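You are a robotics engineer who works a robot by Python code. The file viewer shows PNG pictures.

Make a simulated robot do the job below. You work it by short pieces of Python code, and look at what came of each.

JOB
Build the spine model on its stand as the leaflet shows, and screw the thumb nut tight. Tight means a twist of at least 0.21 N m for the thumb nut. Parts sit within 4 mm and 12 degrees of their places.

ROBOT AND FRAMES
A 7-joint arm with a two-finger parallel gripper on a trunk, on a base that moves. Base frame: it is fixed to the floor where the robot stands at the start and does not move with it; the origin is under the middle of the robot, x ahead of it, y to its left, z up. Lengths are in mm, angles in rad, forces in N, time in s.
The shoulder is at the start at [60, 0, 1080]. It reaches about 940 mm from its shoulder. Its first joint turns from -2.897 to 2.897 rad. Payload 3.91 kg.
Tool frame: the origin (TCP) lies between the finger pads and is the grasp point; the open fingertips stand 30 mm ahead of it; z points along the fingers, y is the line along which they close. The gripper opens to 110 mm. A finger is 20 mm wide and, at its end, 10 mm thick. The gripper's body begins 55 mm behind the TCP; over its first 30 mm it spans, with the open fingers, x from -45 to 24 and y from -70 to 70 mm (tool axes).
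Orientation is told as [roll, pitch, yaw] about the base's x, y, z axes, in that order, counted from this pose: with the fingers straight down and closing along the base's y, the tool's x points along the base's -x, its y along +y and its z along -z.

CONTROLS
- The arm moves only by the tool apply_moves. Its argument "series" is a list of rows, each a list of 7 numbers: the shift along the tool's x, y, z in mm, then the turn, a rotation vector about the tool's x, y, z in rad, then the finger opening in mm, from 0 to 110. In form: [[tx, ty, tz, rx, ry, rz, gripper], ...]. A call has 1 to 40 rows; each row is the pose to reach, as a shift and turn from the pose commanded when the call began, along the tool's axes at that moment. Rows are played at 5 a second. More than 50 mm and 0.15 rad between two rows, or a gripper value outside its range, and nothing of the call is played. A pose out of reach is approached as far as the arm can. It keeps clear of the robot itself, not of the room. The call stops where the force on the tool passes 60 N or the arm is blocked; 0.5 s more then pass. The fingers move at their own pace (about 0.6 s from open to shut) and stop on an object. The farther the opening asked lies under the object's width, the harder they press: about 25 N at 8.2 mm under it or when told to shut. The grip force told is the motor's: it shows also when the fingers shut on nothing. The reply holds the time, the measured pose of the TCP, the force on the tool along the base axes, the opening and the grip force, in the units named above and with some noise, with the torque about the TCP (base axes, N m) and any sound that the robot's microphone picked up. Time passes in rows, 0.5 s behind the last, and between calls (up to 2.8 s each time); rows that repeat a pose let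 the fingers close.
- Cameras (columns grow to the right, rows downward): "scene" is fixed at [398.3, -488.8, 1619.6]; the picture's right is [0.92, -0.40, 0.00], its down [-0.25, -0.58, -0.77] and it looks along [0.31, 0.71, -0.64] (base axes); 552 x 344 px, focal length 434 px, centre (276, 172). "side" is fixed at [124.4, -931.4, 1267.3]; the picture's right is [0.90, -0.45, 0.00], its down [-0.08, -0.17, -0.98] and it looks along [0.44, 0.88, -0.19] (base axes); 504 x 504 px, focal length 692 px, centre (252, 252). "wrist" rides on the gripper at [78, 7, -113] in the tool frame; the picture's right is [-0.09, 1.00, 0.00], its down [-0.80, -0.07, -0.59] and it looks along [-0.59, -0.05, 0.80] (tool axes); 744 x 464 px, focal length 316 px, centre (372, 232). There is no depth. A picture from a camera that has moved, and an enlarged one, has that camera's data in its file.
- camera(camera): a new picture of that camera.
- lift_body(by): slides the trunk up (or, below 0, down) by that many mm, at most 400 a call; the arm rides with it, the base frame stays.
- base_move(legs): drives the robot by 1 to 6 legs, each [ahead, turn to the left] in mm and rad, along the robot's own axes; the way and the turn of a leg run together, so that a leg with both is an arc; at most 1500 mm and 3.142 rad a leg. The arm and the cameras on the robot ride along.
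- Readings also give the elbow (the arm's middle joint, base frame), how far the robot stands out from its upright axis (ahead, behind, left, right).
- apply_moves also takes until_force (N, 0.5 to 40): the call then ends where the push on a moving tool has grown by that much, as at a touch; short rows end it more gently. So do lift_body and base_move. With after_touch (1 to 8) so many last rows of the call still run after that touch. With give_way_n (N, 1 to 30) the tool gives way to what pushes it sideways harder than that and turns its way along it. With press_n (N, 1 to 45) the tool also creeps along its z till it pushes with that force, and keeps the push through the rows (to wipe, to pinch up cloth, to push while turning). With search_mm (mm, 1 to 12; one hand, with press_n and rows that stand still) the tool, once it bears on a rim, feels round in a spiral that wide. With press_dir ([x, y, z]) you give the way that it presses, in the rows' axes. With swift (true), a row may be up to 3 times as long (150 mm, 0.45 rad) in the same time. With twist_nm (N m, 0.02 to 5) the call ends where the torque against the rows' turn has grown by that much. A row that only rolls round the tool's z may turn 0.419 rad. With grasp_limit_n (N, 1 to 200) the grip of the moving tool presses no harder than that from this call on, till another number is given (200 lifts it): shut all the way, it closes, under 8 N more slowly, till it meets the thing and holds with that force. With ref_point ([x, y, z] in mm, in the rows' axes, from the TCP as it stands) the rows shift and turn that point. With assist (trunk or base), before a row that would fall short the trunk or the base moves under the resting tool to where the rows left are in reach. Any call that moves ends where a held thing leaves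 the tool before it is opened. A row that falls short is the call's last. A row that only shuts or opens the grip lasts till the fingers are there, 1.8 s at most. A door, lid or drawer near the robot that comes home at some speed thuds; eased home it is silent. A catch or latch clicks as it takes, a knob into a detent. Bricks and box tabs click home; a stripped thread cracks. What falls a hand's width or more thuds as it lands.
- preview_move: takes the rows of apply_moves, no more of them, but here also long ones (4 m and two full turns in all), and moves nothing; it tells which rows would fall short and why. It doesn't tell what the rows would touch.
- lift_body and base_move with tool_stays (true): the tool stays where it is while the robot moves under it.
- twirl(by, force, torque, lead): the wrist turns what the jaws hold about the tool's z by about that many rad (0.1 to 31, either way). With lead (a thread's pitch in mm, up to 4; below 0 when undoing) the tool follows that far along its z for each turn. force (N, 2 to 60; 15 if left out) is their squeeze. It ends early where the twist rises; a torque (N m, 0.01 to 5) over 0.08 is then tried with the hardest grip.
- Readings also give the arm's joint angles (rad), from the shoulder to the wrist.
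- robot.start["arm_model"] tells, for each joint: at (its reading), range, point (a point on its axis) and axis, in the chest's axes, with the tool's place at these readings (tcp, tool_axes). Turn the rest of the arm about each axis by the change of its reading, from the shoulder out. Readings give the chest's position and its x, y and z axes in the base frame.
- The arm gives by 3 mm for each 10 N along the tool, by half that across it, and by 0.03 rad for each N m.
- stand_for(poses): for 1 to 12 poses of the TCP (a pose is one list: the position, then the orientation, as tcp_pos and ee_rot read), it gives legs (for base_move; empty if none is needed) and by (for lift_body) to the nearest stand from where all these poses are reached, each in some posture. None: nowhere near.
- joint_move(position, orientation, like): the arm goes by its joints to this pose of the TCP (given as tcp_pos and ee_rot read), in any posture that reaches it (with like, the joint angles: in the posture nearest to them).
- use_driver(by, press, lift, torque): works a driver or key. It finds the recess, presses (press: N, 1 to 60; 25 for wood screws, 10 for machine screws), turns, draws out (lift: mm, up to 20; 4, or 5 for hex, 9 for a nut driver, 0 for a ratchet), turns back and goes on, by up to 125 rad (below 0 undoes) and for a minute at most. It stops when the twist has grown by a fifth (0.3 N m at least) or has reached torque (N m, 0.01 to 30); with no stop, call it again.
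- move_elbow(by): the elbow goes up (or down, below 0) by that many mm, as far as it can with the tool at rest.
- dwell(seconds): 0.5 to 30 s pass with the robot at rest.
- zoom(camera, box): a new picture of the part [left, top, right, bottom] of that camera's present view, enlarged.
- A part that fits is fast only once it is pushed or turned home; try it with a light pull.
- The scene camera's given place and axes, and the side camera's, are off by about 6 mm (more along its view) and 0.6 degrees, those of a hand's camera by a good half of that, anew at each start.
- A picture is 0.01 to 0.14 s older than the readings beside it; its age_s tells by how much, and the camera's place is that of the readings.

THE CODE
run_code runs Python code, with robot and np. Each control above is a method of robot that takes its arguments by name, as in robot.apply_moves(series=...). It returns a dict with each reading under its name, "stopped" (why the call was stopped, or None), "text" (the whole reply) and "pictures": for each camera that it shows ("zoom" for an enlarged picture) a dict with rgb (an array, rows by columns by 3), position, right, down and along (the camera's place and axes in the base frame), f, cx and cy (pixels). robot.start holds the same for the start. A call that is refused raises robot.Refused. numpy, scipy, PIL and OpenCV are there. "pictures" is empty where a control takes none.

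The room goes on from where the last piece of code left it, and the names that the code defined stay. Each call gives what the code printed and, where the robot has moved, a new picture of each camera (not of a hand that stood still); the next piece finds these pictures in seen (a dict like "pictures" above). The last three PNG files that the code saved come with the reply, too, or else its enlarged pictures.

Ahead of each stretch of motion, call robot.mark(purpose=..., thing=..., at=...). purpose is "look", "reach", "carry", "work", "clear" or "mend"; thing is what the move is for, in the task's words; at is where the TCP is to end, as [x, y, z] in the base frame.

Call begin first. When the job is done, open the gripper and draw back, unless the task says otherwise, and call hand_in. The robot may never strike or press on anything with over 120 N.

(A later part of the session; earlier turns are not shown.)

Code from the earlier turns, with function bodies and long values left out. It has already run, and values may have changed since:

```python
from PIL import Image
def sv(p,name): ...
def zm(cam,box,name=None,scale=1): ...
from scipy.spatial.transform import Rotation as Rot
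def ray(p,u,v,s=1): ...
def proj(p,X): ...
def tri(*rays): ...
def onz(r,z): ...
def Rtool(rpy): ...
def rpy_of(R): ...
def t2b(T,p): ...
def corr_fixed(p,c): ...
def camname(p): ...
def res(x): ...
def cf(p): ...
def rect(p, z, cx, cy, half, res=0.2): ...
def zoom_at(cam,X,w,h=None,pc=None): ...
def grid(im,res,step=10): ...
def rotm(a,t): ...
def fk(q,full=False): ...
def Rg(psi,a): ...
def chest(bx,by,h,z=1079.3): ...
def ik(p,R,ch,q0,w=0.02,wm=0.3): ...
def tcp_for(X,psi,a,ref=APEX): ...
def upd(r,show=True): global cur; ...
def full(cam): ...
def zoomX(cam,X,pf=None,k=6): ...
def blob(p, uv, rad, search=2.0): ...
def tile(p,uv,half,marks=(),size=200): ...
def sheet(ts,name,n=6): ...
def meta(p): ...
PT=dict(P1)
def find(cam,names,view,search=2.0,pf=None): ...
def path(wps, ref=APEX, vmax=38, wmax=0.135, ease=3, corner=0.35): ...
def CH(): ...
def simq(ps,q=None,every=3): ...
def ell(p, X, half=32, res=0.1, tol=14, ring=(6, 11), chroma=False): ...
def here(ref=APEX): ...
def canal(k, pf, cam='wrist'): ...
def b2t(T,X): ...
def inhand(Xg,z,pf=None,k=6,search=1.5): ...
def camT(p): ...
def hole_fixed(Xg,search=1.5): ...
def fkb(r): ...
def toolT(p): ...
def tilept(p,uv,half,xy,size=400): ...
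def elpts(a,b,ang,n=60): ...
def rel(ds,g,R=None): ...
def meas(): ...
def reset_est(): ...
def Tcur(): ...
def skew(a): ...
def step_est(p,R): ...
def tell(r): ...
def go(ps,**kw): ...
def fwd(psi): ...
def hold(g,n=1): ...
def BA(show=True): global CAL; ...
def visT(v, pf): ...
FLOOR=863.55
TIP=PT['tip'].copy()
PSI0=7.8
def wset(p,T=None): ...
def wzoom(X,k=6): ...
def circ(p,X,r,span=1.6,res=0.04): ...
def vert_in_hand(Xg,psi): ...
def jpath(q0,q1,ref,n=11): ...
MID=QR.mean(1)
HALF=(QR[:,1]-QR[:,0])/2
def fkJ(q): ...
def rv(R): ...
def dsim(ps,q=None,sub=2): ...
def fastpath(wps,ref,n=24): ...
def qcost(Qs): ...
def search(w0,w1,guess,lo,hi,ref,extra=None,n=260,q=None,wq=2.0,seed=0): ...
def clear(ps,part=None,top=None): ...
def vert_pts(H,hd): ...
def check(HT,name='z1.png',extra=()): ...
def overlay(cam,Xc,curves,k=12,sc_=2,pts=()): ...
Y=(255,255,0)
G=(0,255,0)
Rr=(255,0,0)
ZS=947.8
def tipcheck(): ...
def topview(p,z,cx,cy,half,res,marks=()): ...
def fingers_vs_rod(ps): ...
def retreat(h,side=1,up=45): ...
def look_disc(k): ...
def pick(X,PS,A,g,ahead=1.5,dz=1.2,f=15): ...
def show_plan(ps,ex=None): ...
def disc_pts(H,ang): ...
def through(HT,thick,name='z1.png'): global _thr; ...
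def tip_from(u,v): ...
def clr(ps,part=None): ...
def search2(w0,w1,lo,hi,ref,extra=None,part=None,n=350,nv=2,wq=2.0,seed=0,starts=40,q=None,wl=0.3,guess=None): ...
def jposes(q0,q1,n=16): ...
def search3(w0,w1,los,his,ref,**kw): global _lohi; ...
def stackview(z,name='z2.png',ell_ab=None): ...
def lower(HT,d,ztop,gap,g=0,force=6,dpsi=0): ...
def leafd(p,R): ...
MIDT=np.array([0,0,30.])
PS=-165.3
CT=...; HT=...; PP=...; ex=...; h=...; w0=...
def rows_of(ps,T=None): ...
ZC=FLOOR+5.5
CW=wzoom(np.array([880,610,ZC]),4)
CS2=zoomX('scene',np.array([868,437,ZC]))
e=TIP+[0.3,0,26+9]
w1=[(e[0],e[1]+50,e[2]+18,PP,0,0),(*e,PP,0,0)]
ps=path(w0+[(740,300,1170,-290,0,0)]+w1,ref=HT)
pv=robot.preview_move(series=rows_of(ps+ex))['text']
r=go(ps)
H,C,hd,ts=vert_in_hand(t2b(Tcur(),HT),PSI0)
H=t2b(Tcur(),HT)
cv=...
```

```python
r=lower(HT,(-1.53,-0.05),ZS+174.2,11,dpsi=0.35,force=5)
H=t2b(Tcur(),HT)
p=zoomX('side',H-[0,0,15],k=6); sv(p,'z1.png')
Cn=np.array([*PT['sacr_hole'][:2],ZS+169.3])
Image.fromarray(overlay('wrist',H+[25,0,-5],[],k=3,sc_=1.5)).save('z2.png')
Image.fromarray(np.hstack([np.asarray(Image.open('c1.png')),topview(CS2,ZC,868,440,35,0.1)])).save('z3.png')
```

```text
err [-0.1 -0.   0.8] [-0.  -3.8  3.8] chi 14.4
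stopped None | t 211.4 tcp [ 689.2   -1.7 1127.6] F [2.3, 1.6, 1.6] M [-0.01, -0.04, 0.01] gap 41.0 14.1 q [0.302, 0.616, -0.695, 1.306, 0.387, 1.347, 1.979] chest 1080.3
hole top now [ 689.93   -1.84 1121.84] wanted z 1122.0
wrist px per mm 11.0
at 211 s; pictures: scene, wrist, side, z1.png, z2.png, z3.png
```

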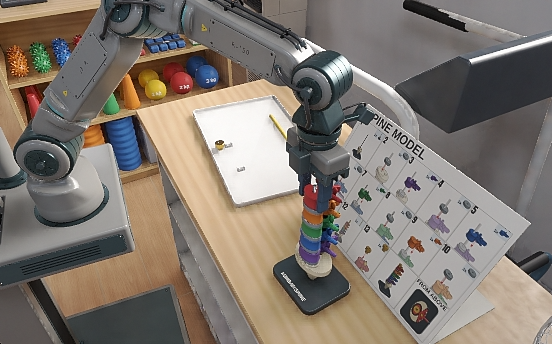

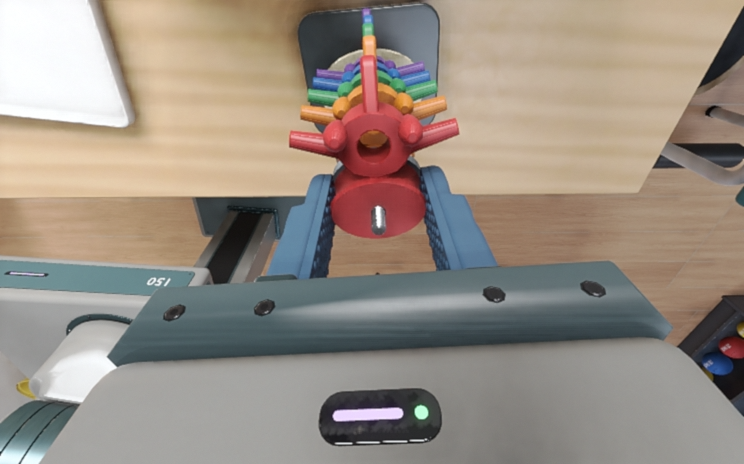

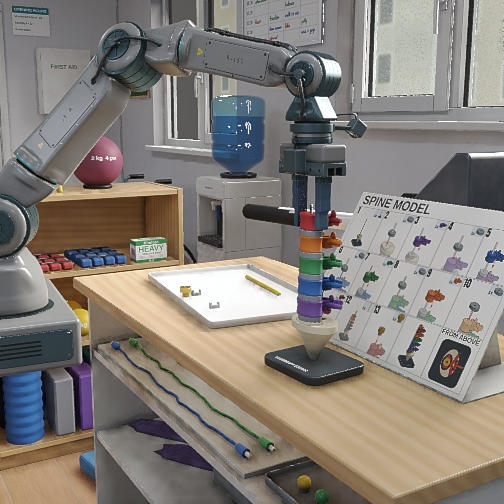

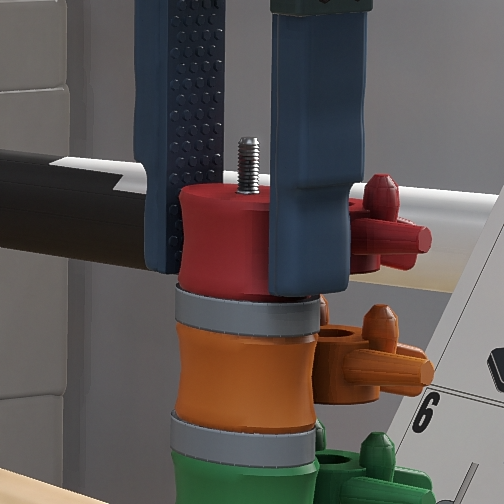

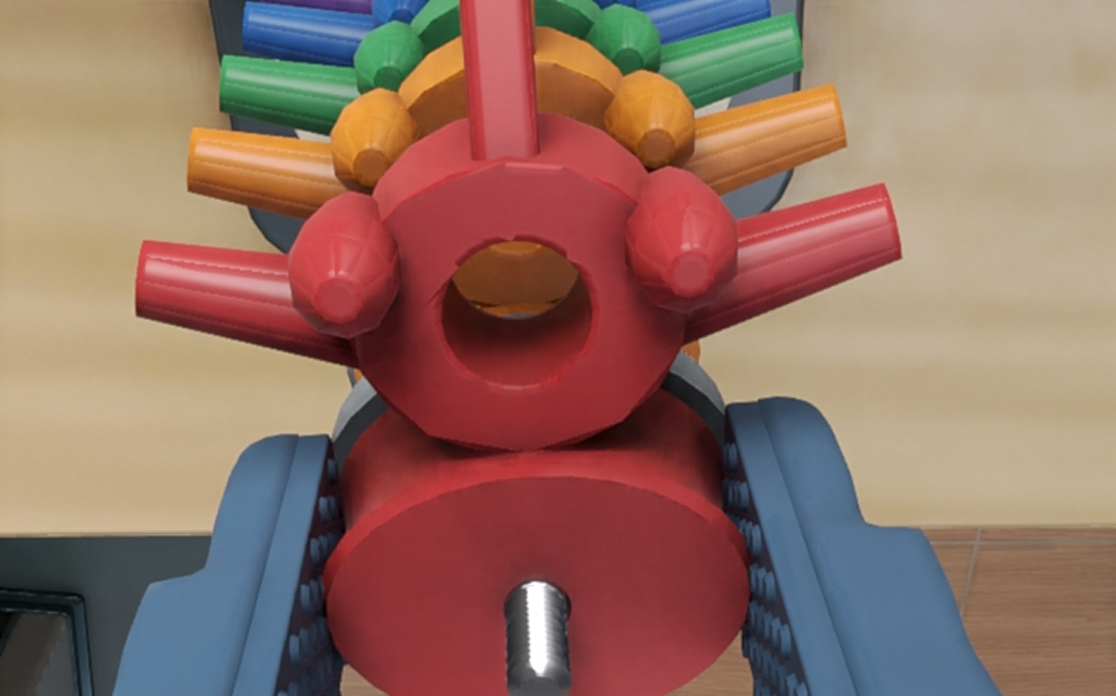

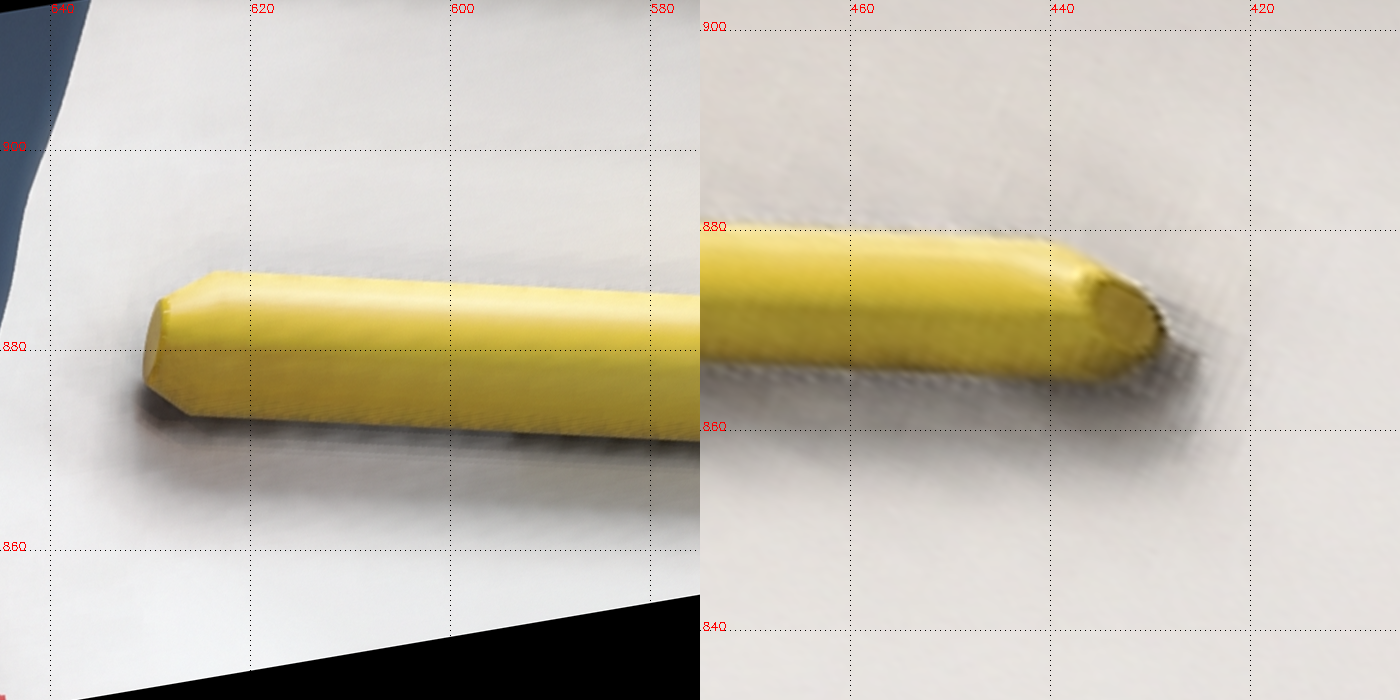

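```python
CA=np.array([880.4,629.5,FLOOR+6]); CB=np.array([871.2,431.9,FLOOR+6]); cd=(CA-CB)/np.linalg.norm(CA-CB); PSC=np.degrees(np.arctan2(cd[1],cd[0])); print(PSC,np.linalg.norm(CA-CB))
GP=CA-8*cd
h=here(MIDT); h[5]=51
w0=[tuple(h),(h[0],h[1],h[2]+75,h[3],0,51),(h[0]+5,h[1]+90,h[2]+80,h[3]+8,0,45)]
w1=[(GP[0]-10,GP[1]-30,1000,PSC-3,0,24),(GP[0],GP[1],915,PSC,0,24)]; ex=fastpath([w1[1],(GP[0],GP[1],865,PSC,0,24)],MIDT,3)[0]
ps=path(w0+w1,ref=MIDT); Qs=show_plan(ps,ex); clear(ps); print([ (p-[0,0,30]).round(0) for p,R,g in ps[:6]])
pv=robot.preview_move(series=rows_of(ps+ex))['text']; print(pv)
qg=dsim(ex,Qs[-1])[-1]
CG=np.array([0,0,25.2]); CP=np.array([[x,0,25.2] for x in np.linspace(8,-190,12)])
CAN=np.array([*PT['sacr_hole'][:2],ZS+169.3])
for PF in(7.8,-15,30):
    w=[(*GP,PSC,0,0),(GP[0],GP[1],960,PSC,3,0),(830,480,1180,65,50,0),(740,150,1340,PF+8,88,0),(CAN[0],CAN[1],CAN[2]+190+20,PF,90,0)]
    pc_=path(w,ref=CG); Q=dsim(pc_,qg); ex2=fastpath([w[-1],(CAN[0],CAN[1],1140,PF,90,0)],CG,6)[0]; Q2=dsim(ex2,Q[-1])
    print(PF,len(pc_),Q[-1].round(2),(HALF-np.abs(Q-MID)).min(0).round(2),Q2[-1].round(2))
clear(pc_,CP)
```

```text
87.33430777491978 197.81405410132012
23 rows, end [-0.5   0.93 -0.22  1.13  0.2   1.1   1.87] margin [2.36 1.13 1.86 0.99 2.48 0.5  0.98] then [-0.5   1.   -0.21  1.16  0.21  1.01  1.86]
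rod [ 18.  17.  16.  33.  48.  76. 111. 148. 181. 213. 247. 280. 314. 349. 384. 420. 456. 491. 523. 555. 580. 594. 600.]
leaflet min 127.0 lowest [1110. 1123. 1150. 1170. 1165. 1156. 1146. 1136. 1125. 1114. 1103. 1092. 1080. 1066. 1052. 1038. 1022. 1006.  989.  968.  945.  925.  915.]
[array([ 689.,   -2., 1110.]), array([ 689.,   -0., 1135.]), array([ 690.,   20., 1165.]), array([ 694.,   55., 1174.]), array([ 703.,   90., 1165.]), array([ 714.,  125., 1156.])]
every row is in reach
7.8 25 [ 0.72  0.29 -0.41  1.72  1.79  1.36  1.14] [2.14 1.08 2.15 0.64 1.07 0.65 1.14] [ 0.77  0.56 -0.37  1.93  1.94  1.51  0.7 ]
-15 25 [ 0.55  0.1  -0.42  1.96  2.07  0.87  0.92] [2.31 1.08 2.15 0.47 0.79 0.94 1.14] [ 0.59  0.42 -0.41  2.19  2.38  1.26  0.5 ]
30 25 [ 0.88  0.52 -0.3   1.37  1.68  1.74  1.27] [1.98 1.08 2.26 0.8  1.19 0.27 1.14] [ 0.88  0.73 -0.29  1.59  1.66  1.76  0.84]
rod [470. 469. 460. 445. 431. 417. 405. 390. 358. 324. 293. 267. 244. 226. 212. 199. 190. 179. 167. 139. 108.  76.  48.  33.  29.]
leaflet min 160.0 lowest [ 877.  890.  915.  936.  953.  968.  981.  992. 1003. 1013. 1024. 1036. 1049. 1062. 1075. 1087. 1098. 1108. 1118. 1127. 1135. 1140. 1140. 1138. 1137.]
at 211 s; pictures: scene, wrist, side
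```

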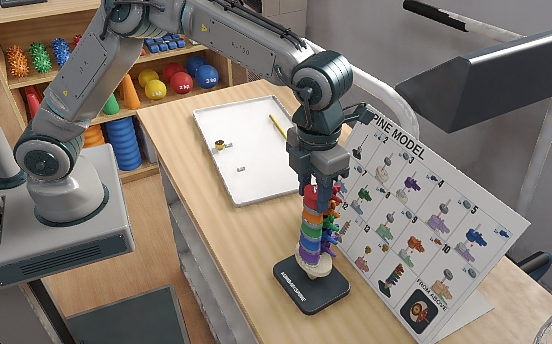

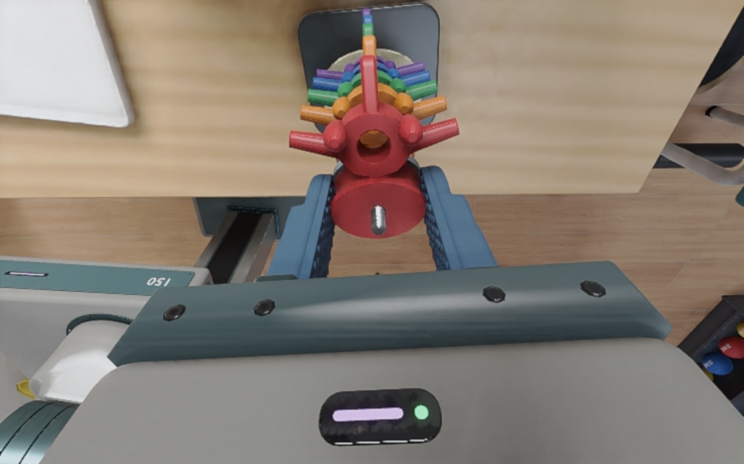

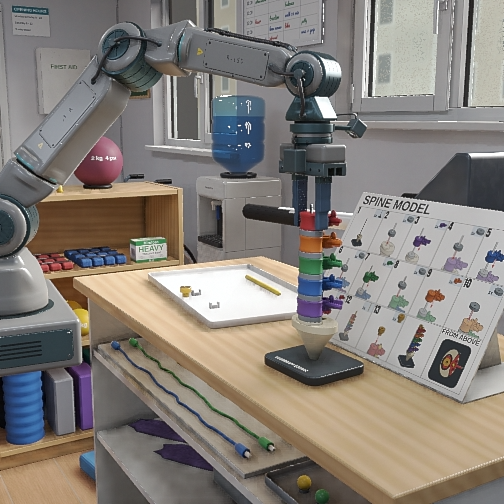

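```python
robot.mark(purpose='clear',thing='red vertebra',at=list(map(float,ps[2][0])))
r=go(hold(51))
robot.mark(purpose='reach',thing='yellow cord',at=list(map(float,tcp_for((GP[0],GP[1],865),PSC,0,MIDT)[0])))
r=go(ps)
print(here(MIDT))
Image.fromarray(topview(wzoom(CA-10*cd,3),FLOOR+6,CA[0],CA[1]-20,45,0.1)).save('z1.png')
Xc,rr,n,im=circ(zoomX('scene',CAN),CAN,6.8); print('red canal - sacrum hole',(Xc-CAN).round(2),rr,n)
stackview(ZS+174.3)
p=zoomX('side',np.array([705,0,1040.]),k=3); sv(p,'z3.png')
```

```text
err [-1.6 -1.1 -0.1] [-0.4 -1.4  0.1] chi 11.8
stopped None | t 211.9 tcp [ 688.5   -2.1 1127.6] F [-0.2, 0.1, 0.0] M [-0.02, -0.02, 0.02] gap 51.4 0.1 q [0.304, 0.614, -0.695, 1.309, 0.387, 1.346, 1.977] chest 1080.2
    ['mean force: [0.97, 0.39, 0.44]']
  err [-0.4  0.6  2.8] [2.8 1.7 0.9] chi 8.2
stopped None | t 216.9 tcp [879.7 622.  947.3] F [-0.2, 0.0, -0.2] M [0.02, -0.04, -0.02] gap 24.1 0.0 q [-0.503, 0.929, -0.218, 1.133, 0.199, 1.1, 1.868] chest 1080.3
[879.68142842 622.08340149 917.32705012  87.3822235    0.14816644  24.1       ]
red canal - sacrum hole [-0.82  0.11  0.  ] 7.051367943013644 51
scene px per mm 7.9
at 217 s; pictures: scene, wrist, side, z1.png, z2.png, z3.png
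```

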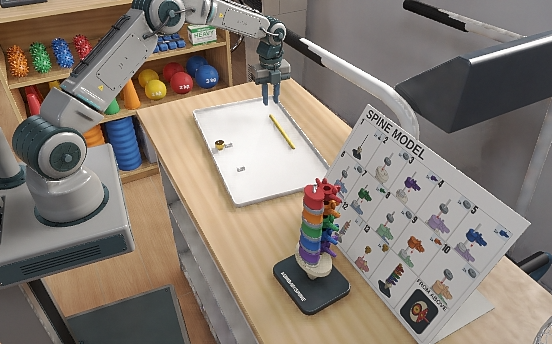

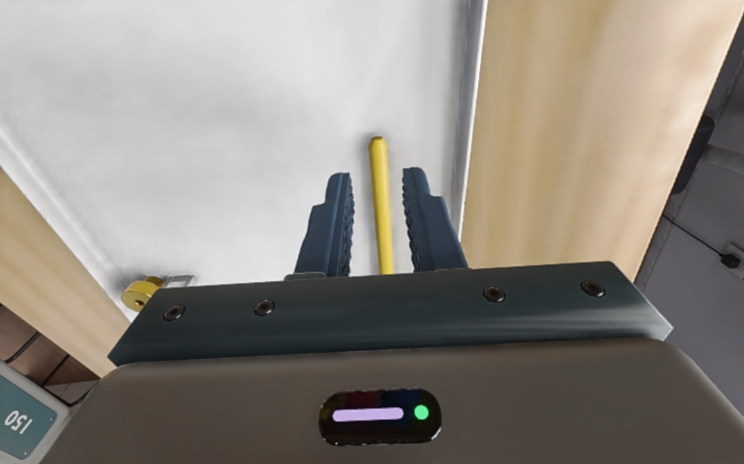

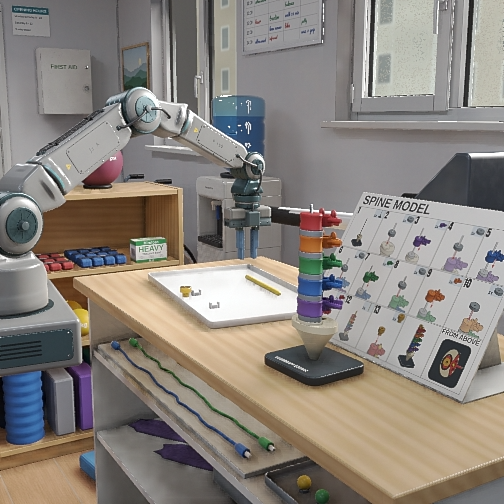

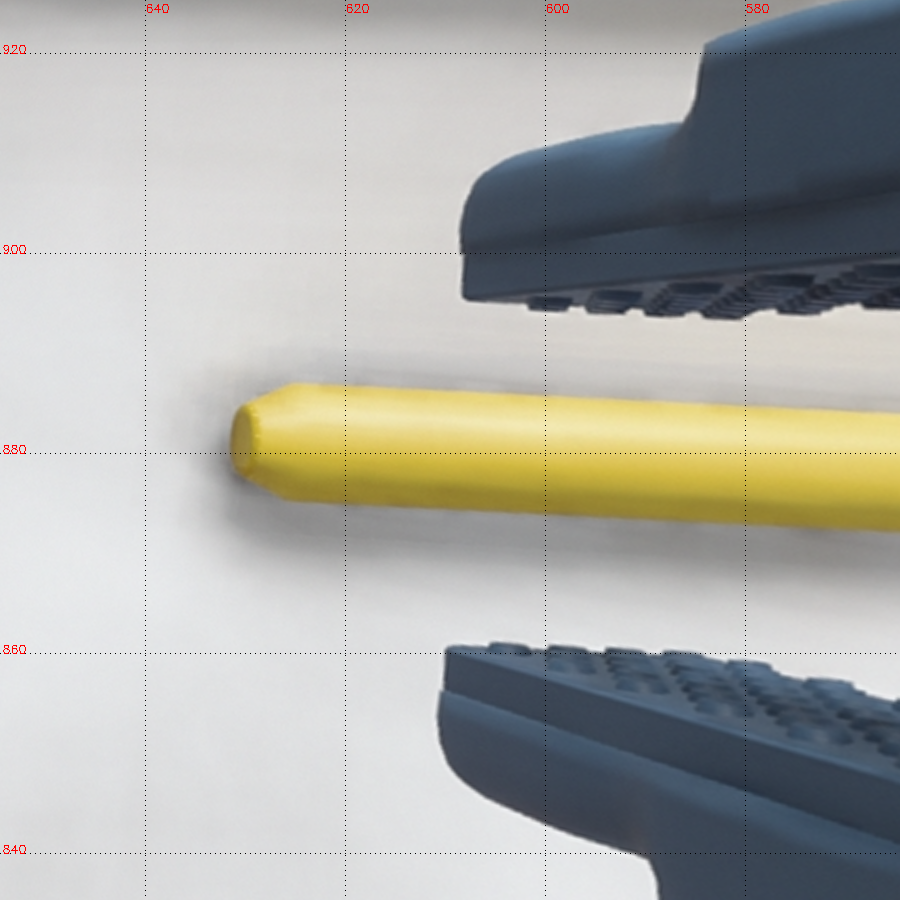

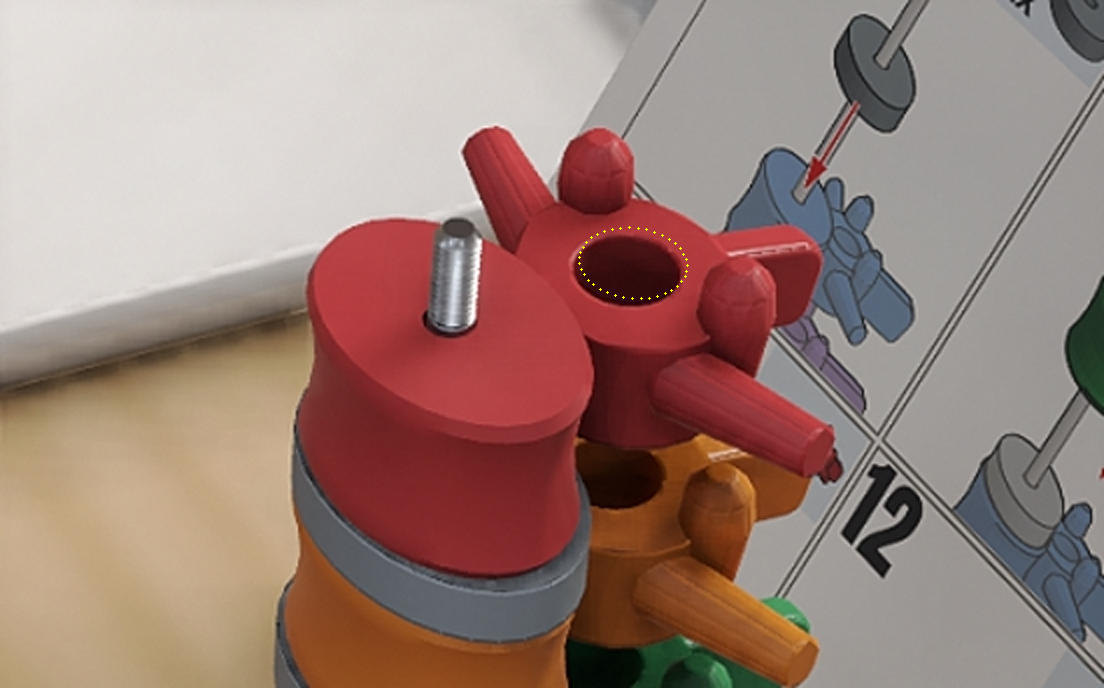

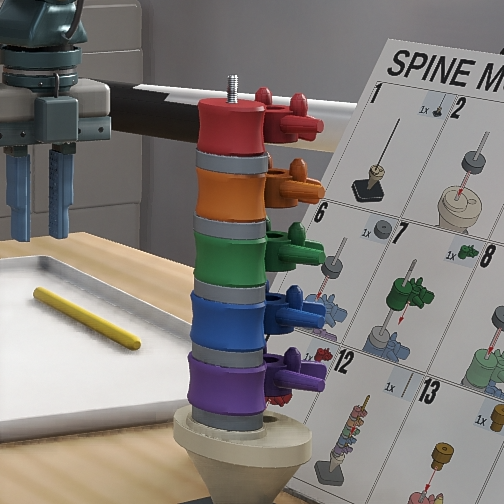

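```python
GP=np.array([881.2,630.0,FLOOR+6])-9*cd
h=here(MIDT); h[5]=24
ps=path([h,(GP[0],GP[1],895,PSC,0,24),(GP[0],GP[1],FLOOR+1.4,PSC,0,24)],ref=MIDT,vmax=20)
r=go(ps,until_force=4)
if not r['stopped']:
    r=go(hold(0),grasp_limit_n=25); print(here(MIDT))
    CG=b2t(Tcur(),[*Tcur()[0][:2],FLOOR+6]); print(CG)
    Image.fromarray(topview(wzoom(GP,3),FLOOR+6,GP[0],GP[1]-20,45,0.1)).save('z1.png')
    p=zoomX('side',GP,k=8); sv(p,'z2.png')
    CAN=np.array([717.2,2.0,ZS+169.3]); PF=PSI0
    h=here(CG); h[5]=0
    w=[tuple(h),(GP[0],GP[1],960,PSC,3,0),(830,480,1180,65,50,0),(735,140,1350,PF+8,88,0),(CAN[0],CAN[1]+25,CAN[2]+189+30,PF,90,0),(CAN[0],CAN[1],CAN[2]+189+22,PF,90,0)]
    ps=path(w,ref=CG,wmax=0.12); ex=fastpath([w[-1],(CAN[0],CAN[1],1140,PF,90,0)],CG,6)[0]; show_plan(ps,ex); clear(ps,CP)
    print(robot.preview_move(series=rows_of(ps+ex))['text'])
```

```text
err [ 0.4  0.1 -0.8] [1.6 2.1 0.9] chi 5.6
stopped None | t 219.5 tcp [881.  621.1 894.5] F [0.1, 0.2, 0.1] M [-0.01, 0.02, 0.0] gap 24.1 0.0 q [-0.497, 1.004, -0.209, 1.148, 0.211, 1.011, 1.859] chest 1080.3
  err [0.1 0.1 0.3] [ 1.3  0.8 -0.3] chi 1.6
stopped None | t 220.0 tcp [881.  621.1 894.6] F [0.4, 0.3, -0.2] M [0.0, 0.0, -0.01] gap 11.0 24.8 q [-0.497, 1.004, -0.209, 1.147, 0.211, 1.012, 1.859] chest 1080.3
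    ['mean force: [0.31, 0.07, -0.29]']
[881.00364789 621.14149725 864.6030494   87.35524076   0.07820324  11.        ]
[-0.03419484  0.03713429 25.05293765]
25 rows, end [ 0.72  0.29 -0.41  1.72  1.79  1.36  1.15] margin [2.14 1.08 2.15 0.66 1.07 0.65 1.15] then [ 0.77  0.56 -0.37  1.93  1.94  1.51  0.7 ]
rod [470. 469. 460. 445. 431. 417. 405. 390. 361. 329. 301. 276. 257. 245. 235. 226. 210. 200. 173. 143. 111.  76.  47.  32.  28.]
leaflet min 171.0 lowest [ 877.  890.  915.  936.  953.  968.  981.  992. 1002. 1013. 1025. 1037. 1050. 1063. 1077. 1090. 1102. 1113. 1125. 1136. 1146. 1151. 1146. 1141. 1138.]
every row is in reach
at 220 s; pictures: scene, wrist, side, z1.png, z2.png
```

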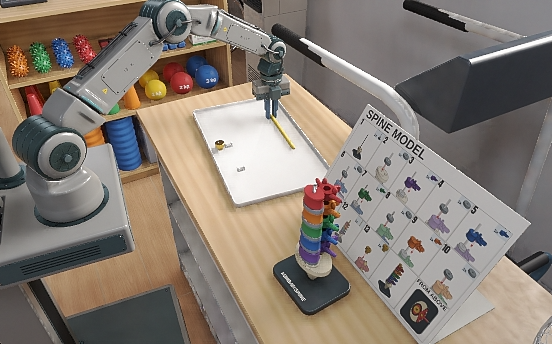

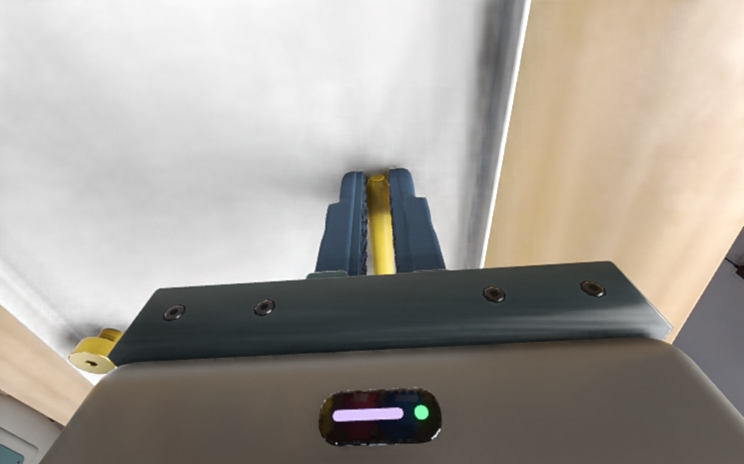

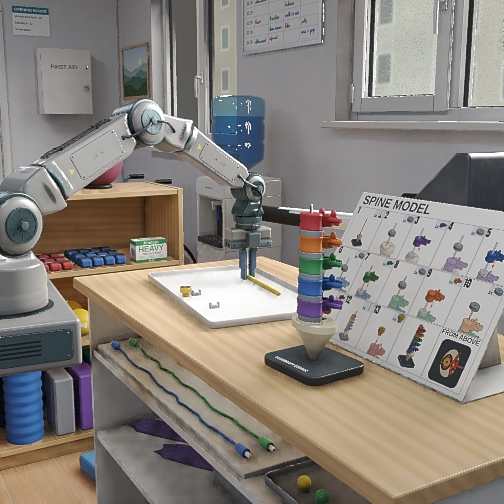

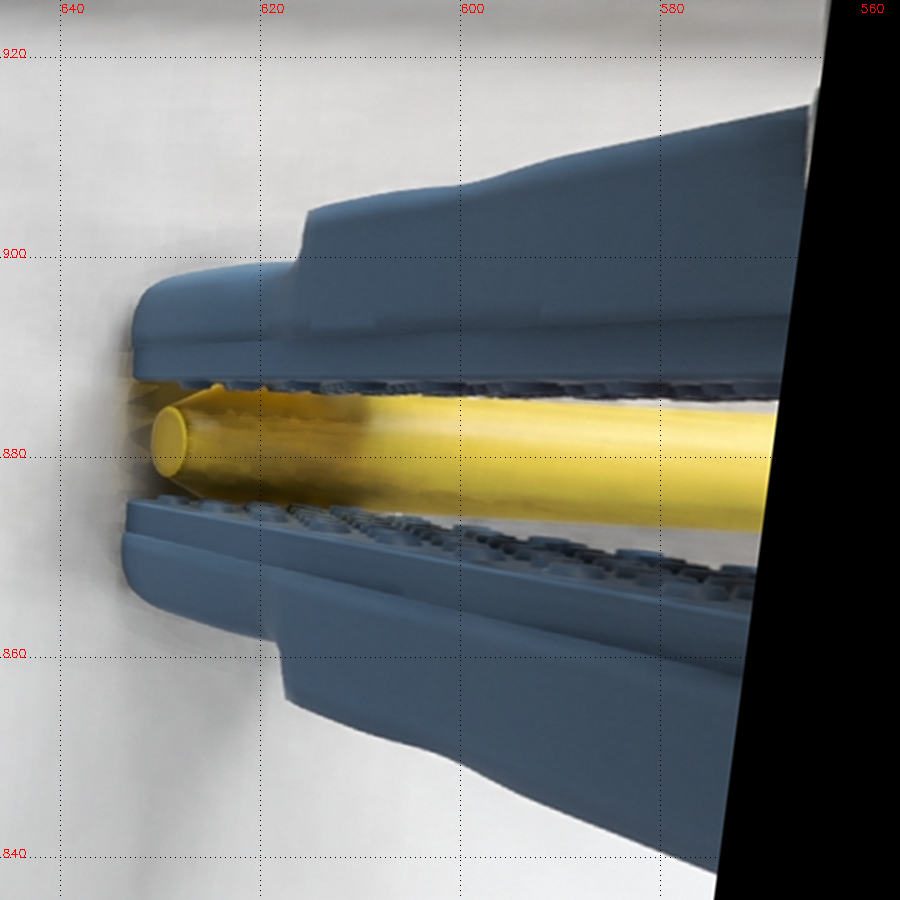

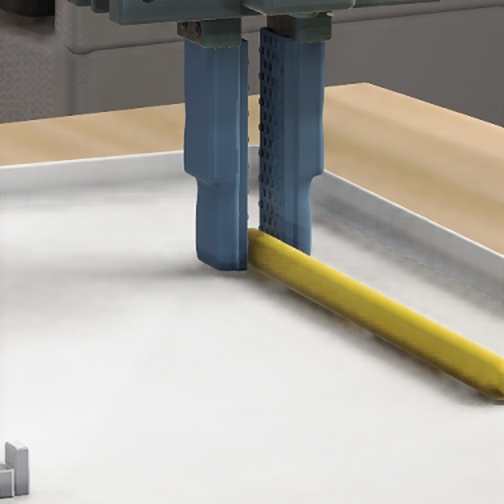

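```python
w=[tuple(h),(GP[0],GP[1],960,PSC,3,0),(830,480,1180,65,50,0),(735,170,1340,PF+10,86,0),(CAN[0],CAN[1]+65,CAN[2]+189+30,PF,90,0)]
ps=path(w,ref=CG,wmax=0.12); show_plan(ps,ex)
pv=robot.preview_move(series=rows_of(ps))['text']; assert pv.startswith('every')
robot.mark(purpose='carry',thing='yellow cord',at=list(map(float,tcp_for((CAN[0],CAN[1],1140),PF,90,CG)[0])))
r=go(ps)
CT0=CG+[8,0,0]; CB0=CG+[8-197.6,0,0]
def cord_view(A_,B_,name):
    ims=[]
    for cam in('side','scene'):
        for X,s in((A_,-1),(B_,1)):
            p=zoomX(cam,X+[0,0,s*8],k=8); pc=cf(p); uv=proj(pc,X); sc_=p['f']/((X-pc['position'])@pc['along'])
            ax=(A_-B_)/np.linalg.norm(A_-B_)
            ims.append(tile(p,proj(pc,X+[0,0,s*8]),sc_*22,[(uv,(255,0,0)),(proj(pc,X+ax*s*20),(0,0,255))],440))
    sheet(ims,name,2)
cord_view(t2b(Tcur(),CT0),t2b(Tcur(),CB0),'z1.png')
print(t2b(Tcur(),CT0),t2b(Tcur(),CB0),here(CG))
p=wzoom(t2b(Tcur(),CG-[15,0,0]),4); sv(p,'z2.png')
```

```text
24 rows, end [ 0.63  0.13 -0.39  1.89  1.79  1.24  1.1 ] margin [2.23 1.08 2.17 0.62 1.07 0.76 1.15] then [ 0.75  0.56 -0.39  1.93  1.94  1.52  0.7 ]
  err [-3.2  0.1 -0.2] [-3.2 -2.6 -1.4] chi 10.0
stopped None | t 225.3 tcp [ 689.7   63.8 1336. ] F [0.7, -1.1, -0.1] M [0.0, 0.0, 0.06] gap 11.0 24.8 q [0.625, 0.131, -0.403, 1.901, 1.791, 1.251, 1.091] chest 1080.3
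[ 714.54787693   67.13994798 1344.00812922] [ 715.03079175   66.56051832 1146.40956886] [ 714.56742814   67.11648929 1336.0081875     7.72025072   90.11618553   11.        ]
at 225 s; pictures: scene, wrist, side, z1.png, z2.png
```

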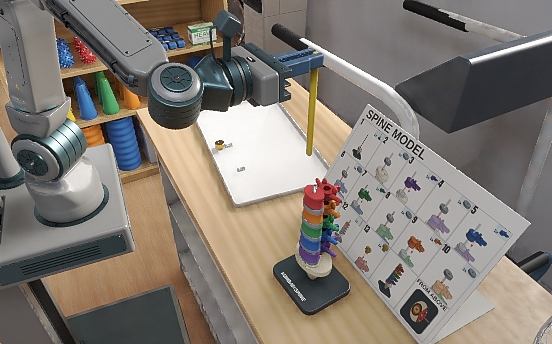

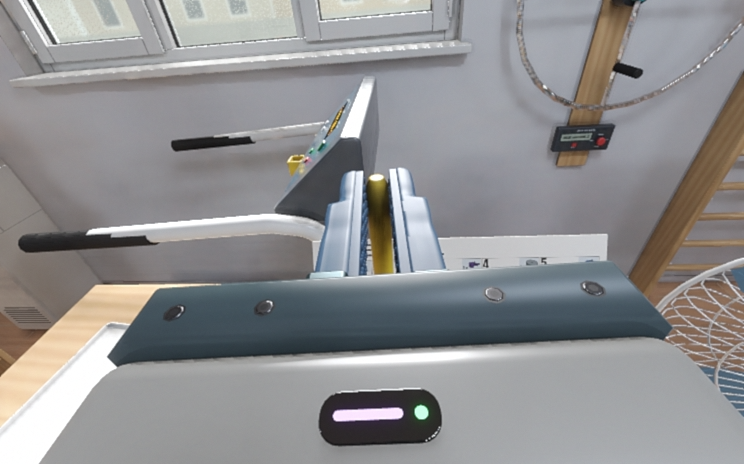

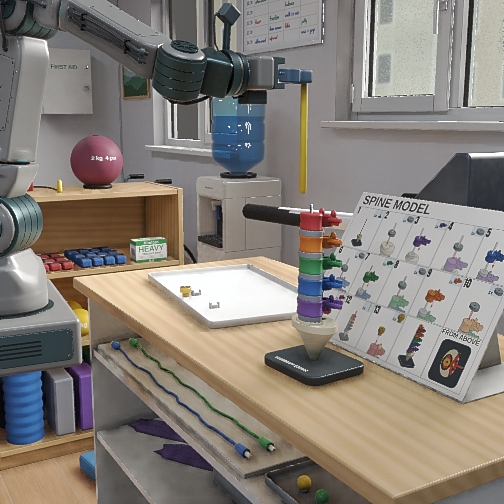

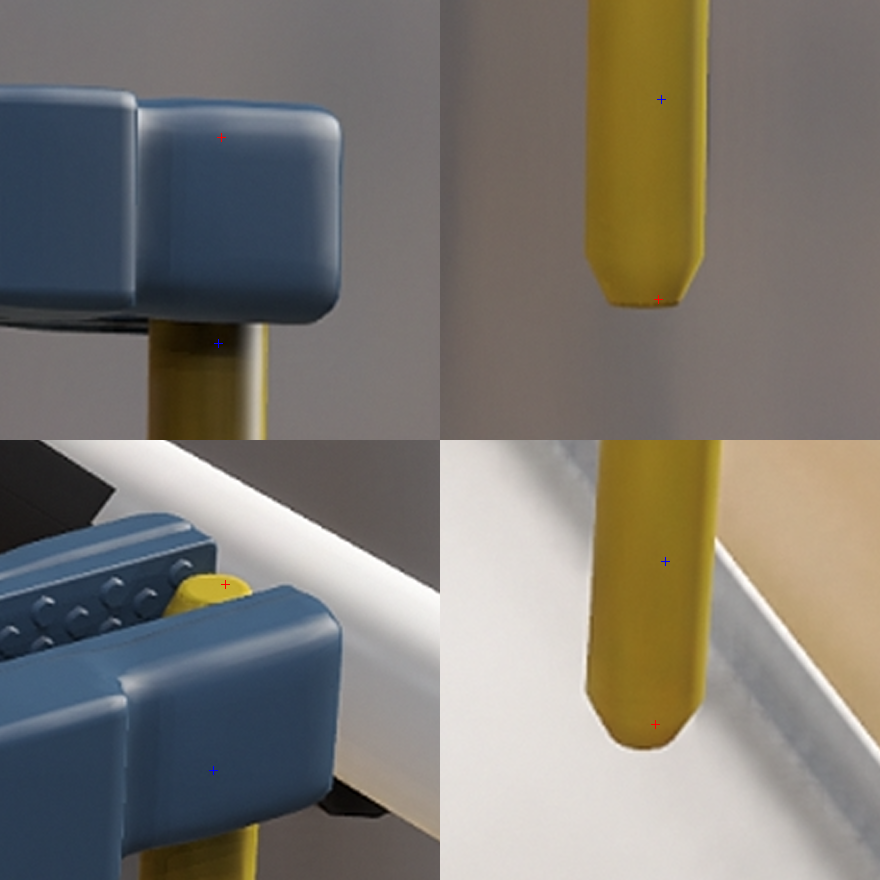

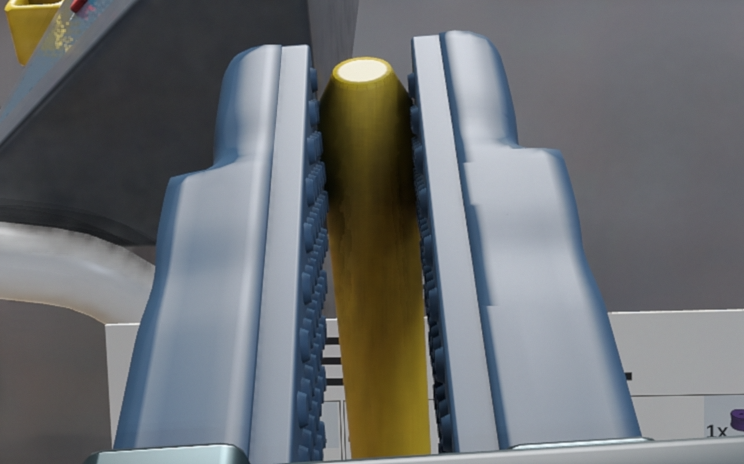

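```python
T=Tcur()
Bw=t2b(T,CB0)+np.array([-0.87*1.3,0.5*1.3,-0.5]); Aw=t2b(T,CT0)+np.array([-0.87*1.05,0.5*1.05,-0.5])
CBt=b2t(T,Bw); CTt=b2t(T,Aw); ax=(Aw-Bw)/np.linalg.norm(Aw-Bw); dR=Rot.from_rotvec(np.cross(ax,[0,0,1])).as_matrix(); print(ax,Bw,Aw)
Rv=dR@T[1]; CAN=np.array([717.1,1.95,ZS+169.3])
pts=path([(*Bw,0,0,0),(CAN[0],CAN[1],1145,0,0,0),(CAN[0],CAN[1],CAN[2]+3,0,0,0)],ref=np.zeros(3),vmax=14,ease=2,corner=0.2)
ps=[(p-Rv@CBt,Rv,0) for p,_,_ in pts]; print(np.round([p for p,_,_ in pts],1))
r=go(ps,until_force=4)
B_=t2b(Tcur(),CBt); A_=t2b(Tcur(),CTt); print(B_,A_)
cord_view(A_,B_,'z1.png')
cv=[(B_+elpts(3.6,3.6,0,30),Rr),(B_+[0,0,5]+elpts(6,6,0,40),Rr),(CAN+elpts(6.8,6.8,0,40),(0,255,255))]
Image.fromarray(overlay('scene',B_,cv,k=14)).save('z2.png')
Image.fromarray(overlay('side',B_+[0,0,5],cv,k=14)).save('z3.png')
```

```text
[-0.0013432   0.00229975  0.99999645] [ 713.89979175   67.21051832 1145.90956886] [ 713.63437693   67.66494798 1343.50812922]
[[ 714.2   60.9 1145.8]
 [ 714.8   48.4 1145.6]
 [ 715.4   35.9 1145.4]
 [ 716.1   23.3 1144.9]
 [ 716.7   10.9 1143.3]
 [ 717.1    2.5 1135.1]
 [ 717.1    2.  1125.1]
 [ 717.1    2.  1120.1]]
  err [1.1 1.2 0. ] [-3.3 -1.3  1.1] chi 11.7
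stopped None | t 229.0 tcp [ 693.8   -1.2 1310.3] F [-0.6, 0.1, -0.5] M [0.01, 0.01, 0.0] gap 11.0 25.4 q [0.71, 0.312, -0.426, 1.751, 1.817, 1.37, 1.094] chest 1080.3
[ 717.89347817    2.30105187 1120.16024354] [ 717.74634318    2.65046045 1317.75914098]
scene px per mm 15.6
side px per mm 17.4
at 229 s; pictures: scene, wrist, side, z1.png, z2.png, z3.png
```

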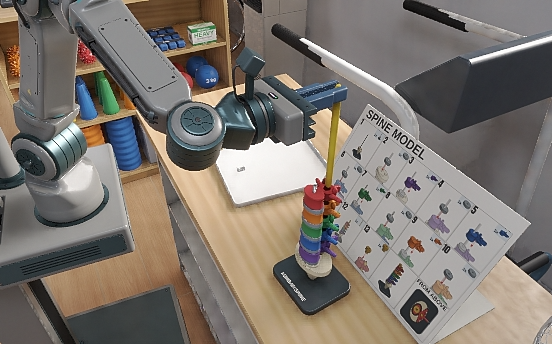

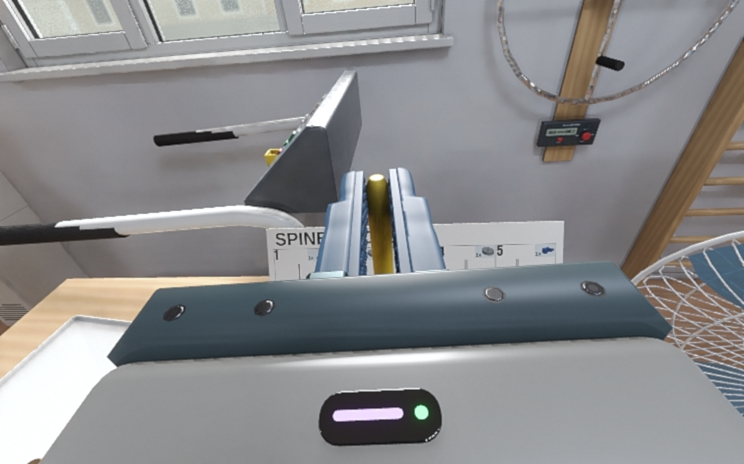

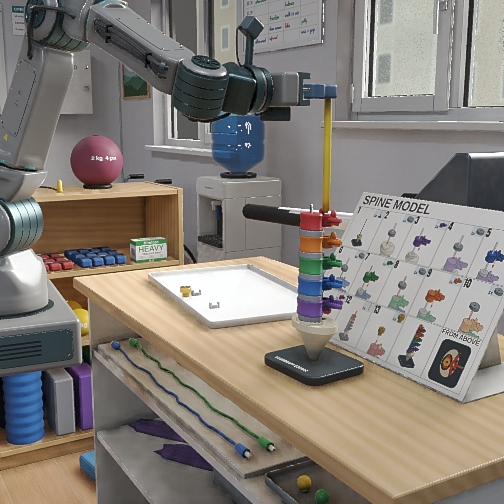

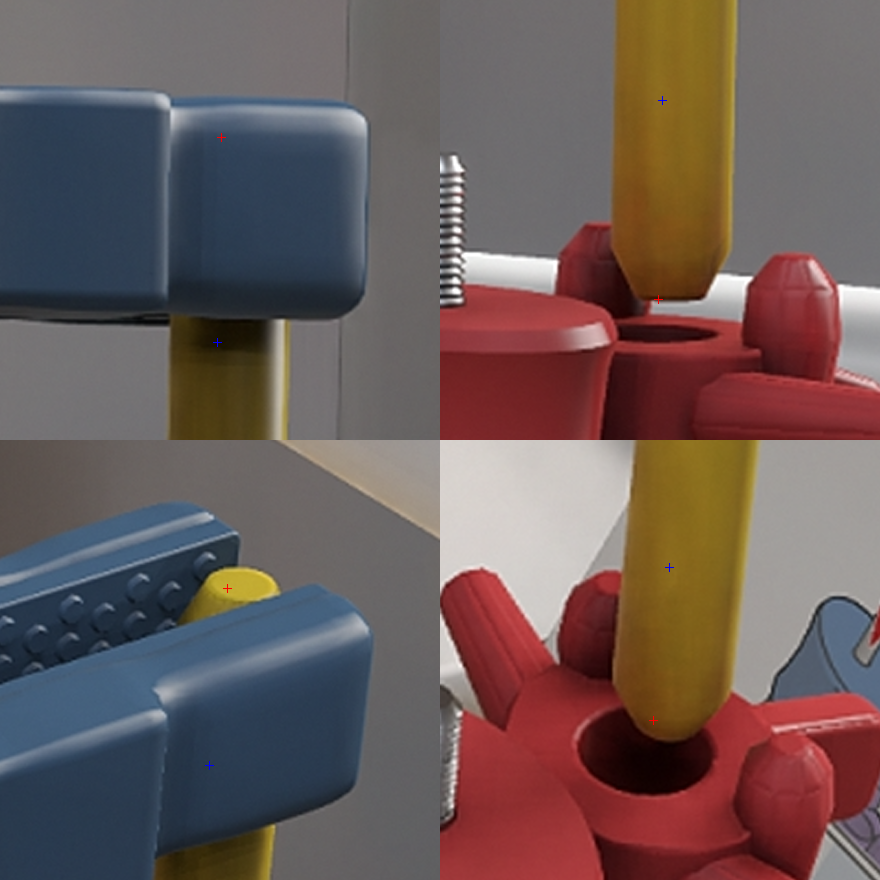

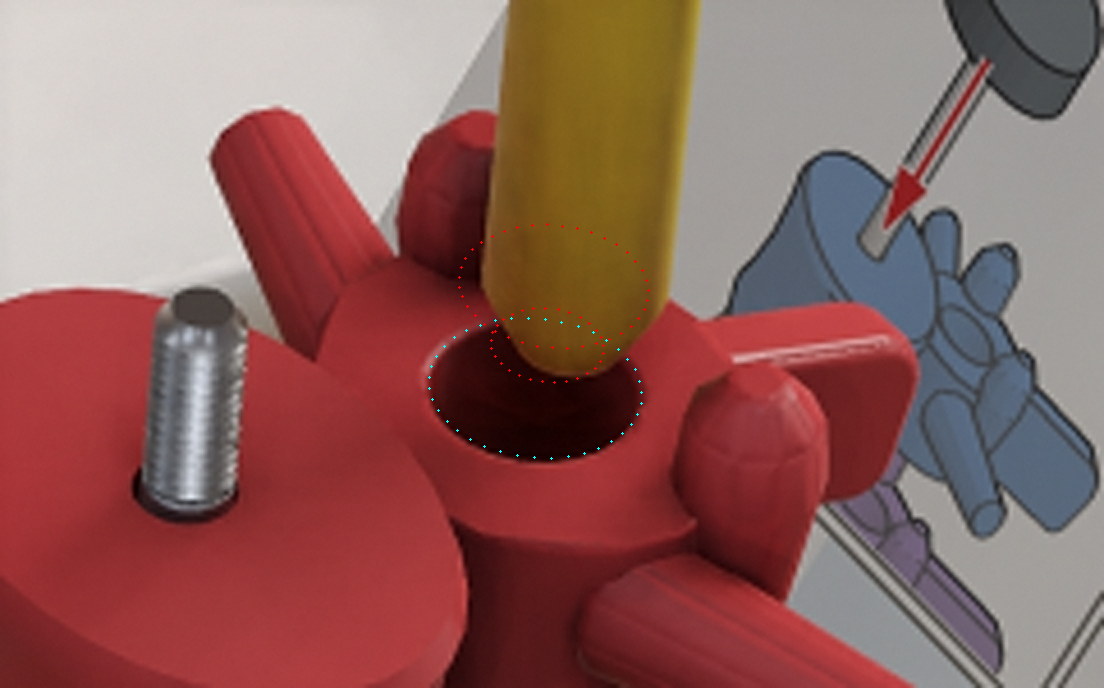

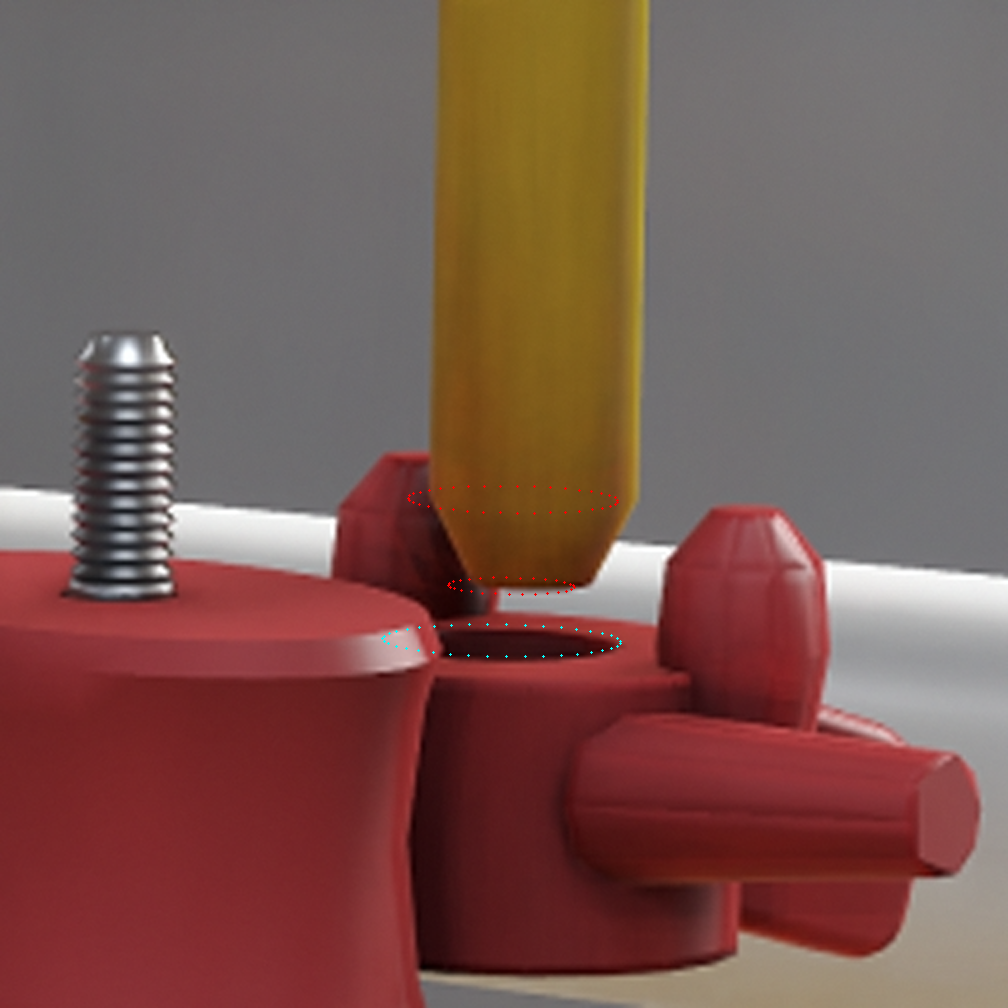

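```python
d=np.array([-2.0,0.2,0])
r=go(rel([d+[0,0,z] for z in(-0.3,-2,-5,-10,-22,-34,-40,-46,-55)],0),until_force=4)
B_=t2b(Tcur(),CBt); A_=t2b(Tcur(),CTt); print(B_,A_)
def cord_lines(zs,name):
    ims=[]
    for cam in('side','scene'):
        for z in zs:
            X=np.array([CAN[0],CAN[1],z]); p=zoomX(cam,X,k=8); pc=cf(p); sc_=p['f']/((X-pc['position'])@pc['along'])
            rt=np.array(pc['right']); m=[(proj(pc,X+[0,0,dz]+s*6*np.array([.866,-.5,0])),(255,0,0)) for dz in(-10,0,10) for s in(-1,1)]
            ims.append(tile(p,proj(pc,X),sc_*22,m,440))
    sheet(ims,name,len(zs))
cord_lines([A_[2]-15,1130,1092],'z1.png')
```

```text
err [-0.2 -0.1 -0.2] [-0.4 -1.   1.7] chi 2.5
stopped None | t 232.0 tcp [ 691.8   -1.1 1255.1] F [-0.3, -0.7, -0.6] M [-0.02, 0.0, -0.02] gap 11.0 24.7 q [0.728, 0.372, -0.412, 1.836, 1.859, 1.415, 0.958] chest 1080.3
[ 715.87714369    2.42841758 1065.05768185] [ 715.64554005    2.81391199 1262.65643124]
at 232 s; pictures: scene, wrist, side, z1.png
```

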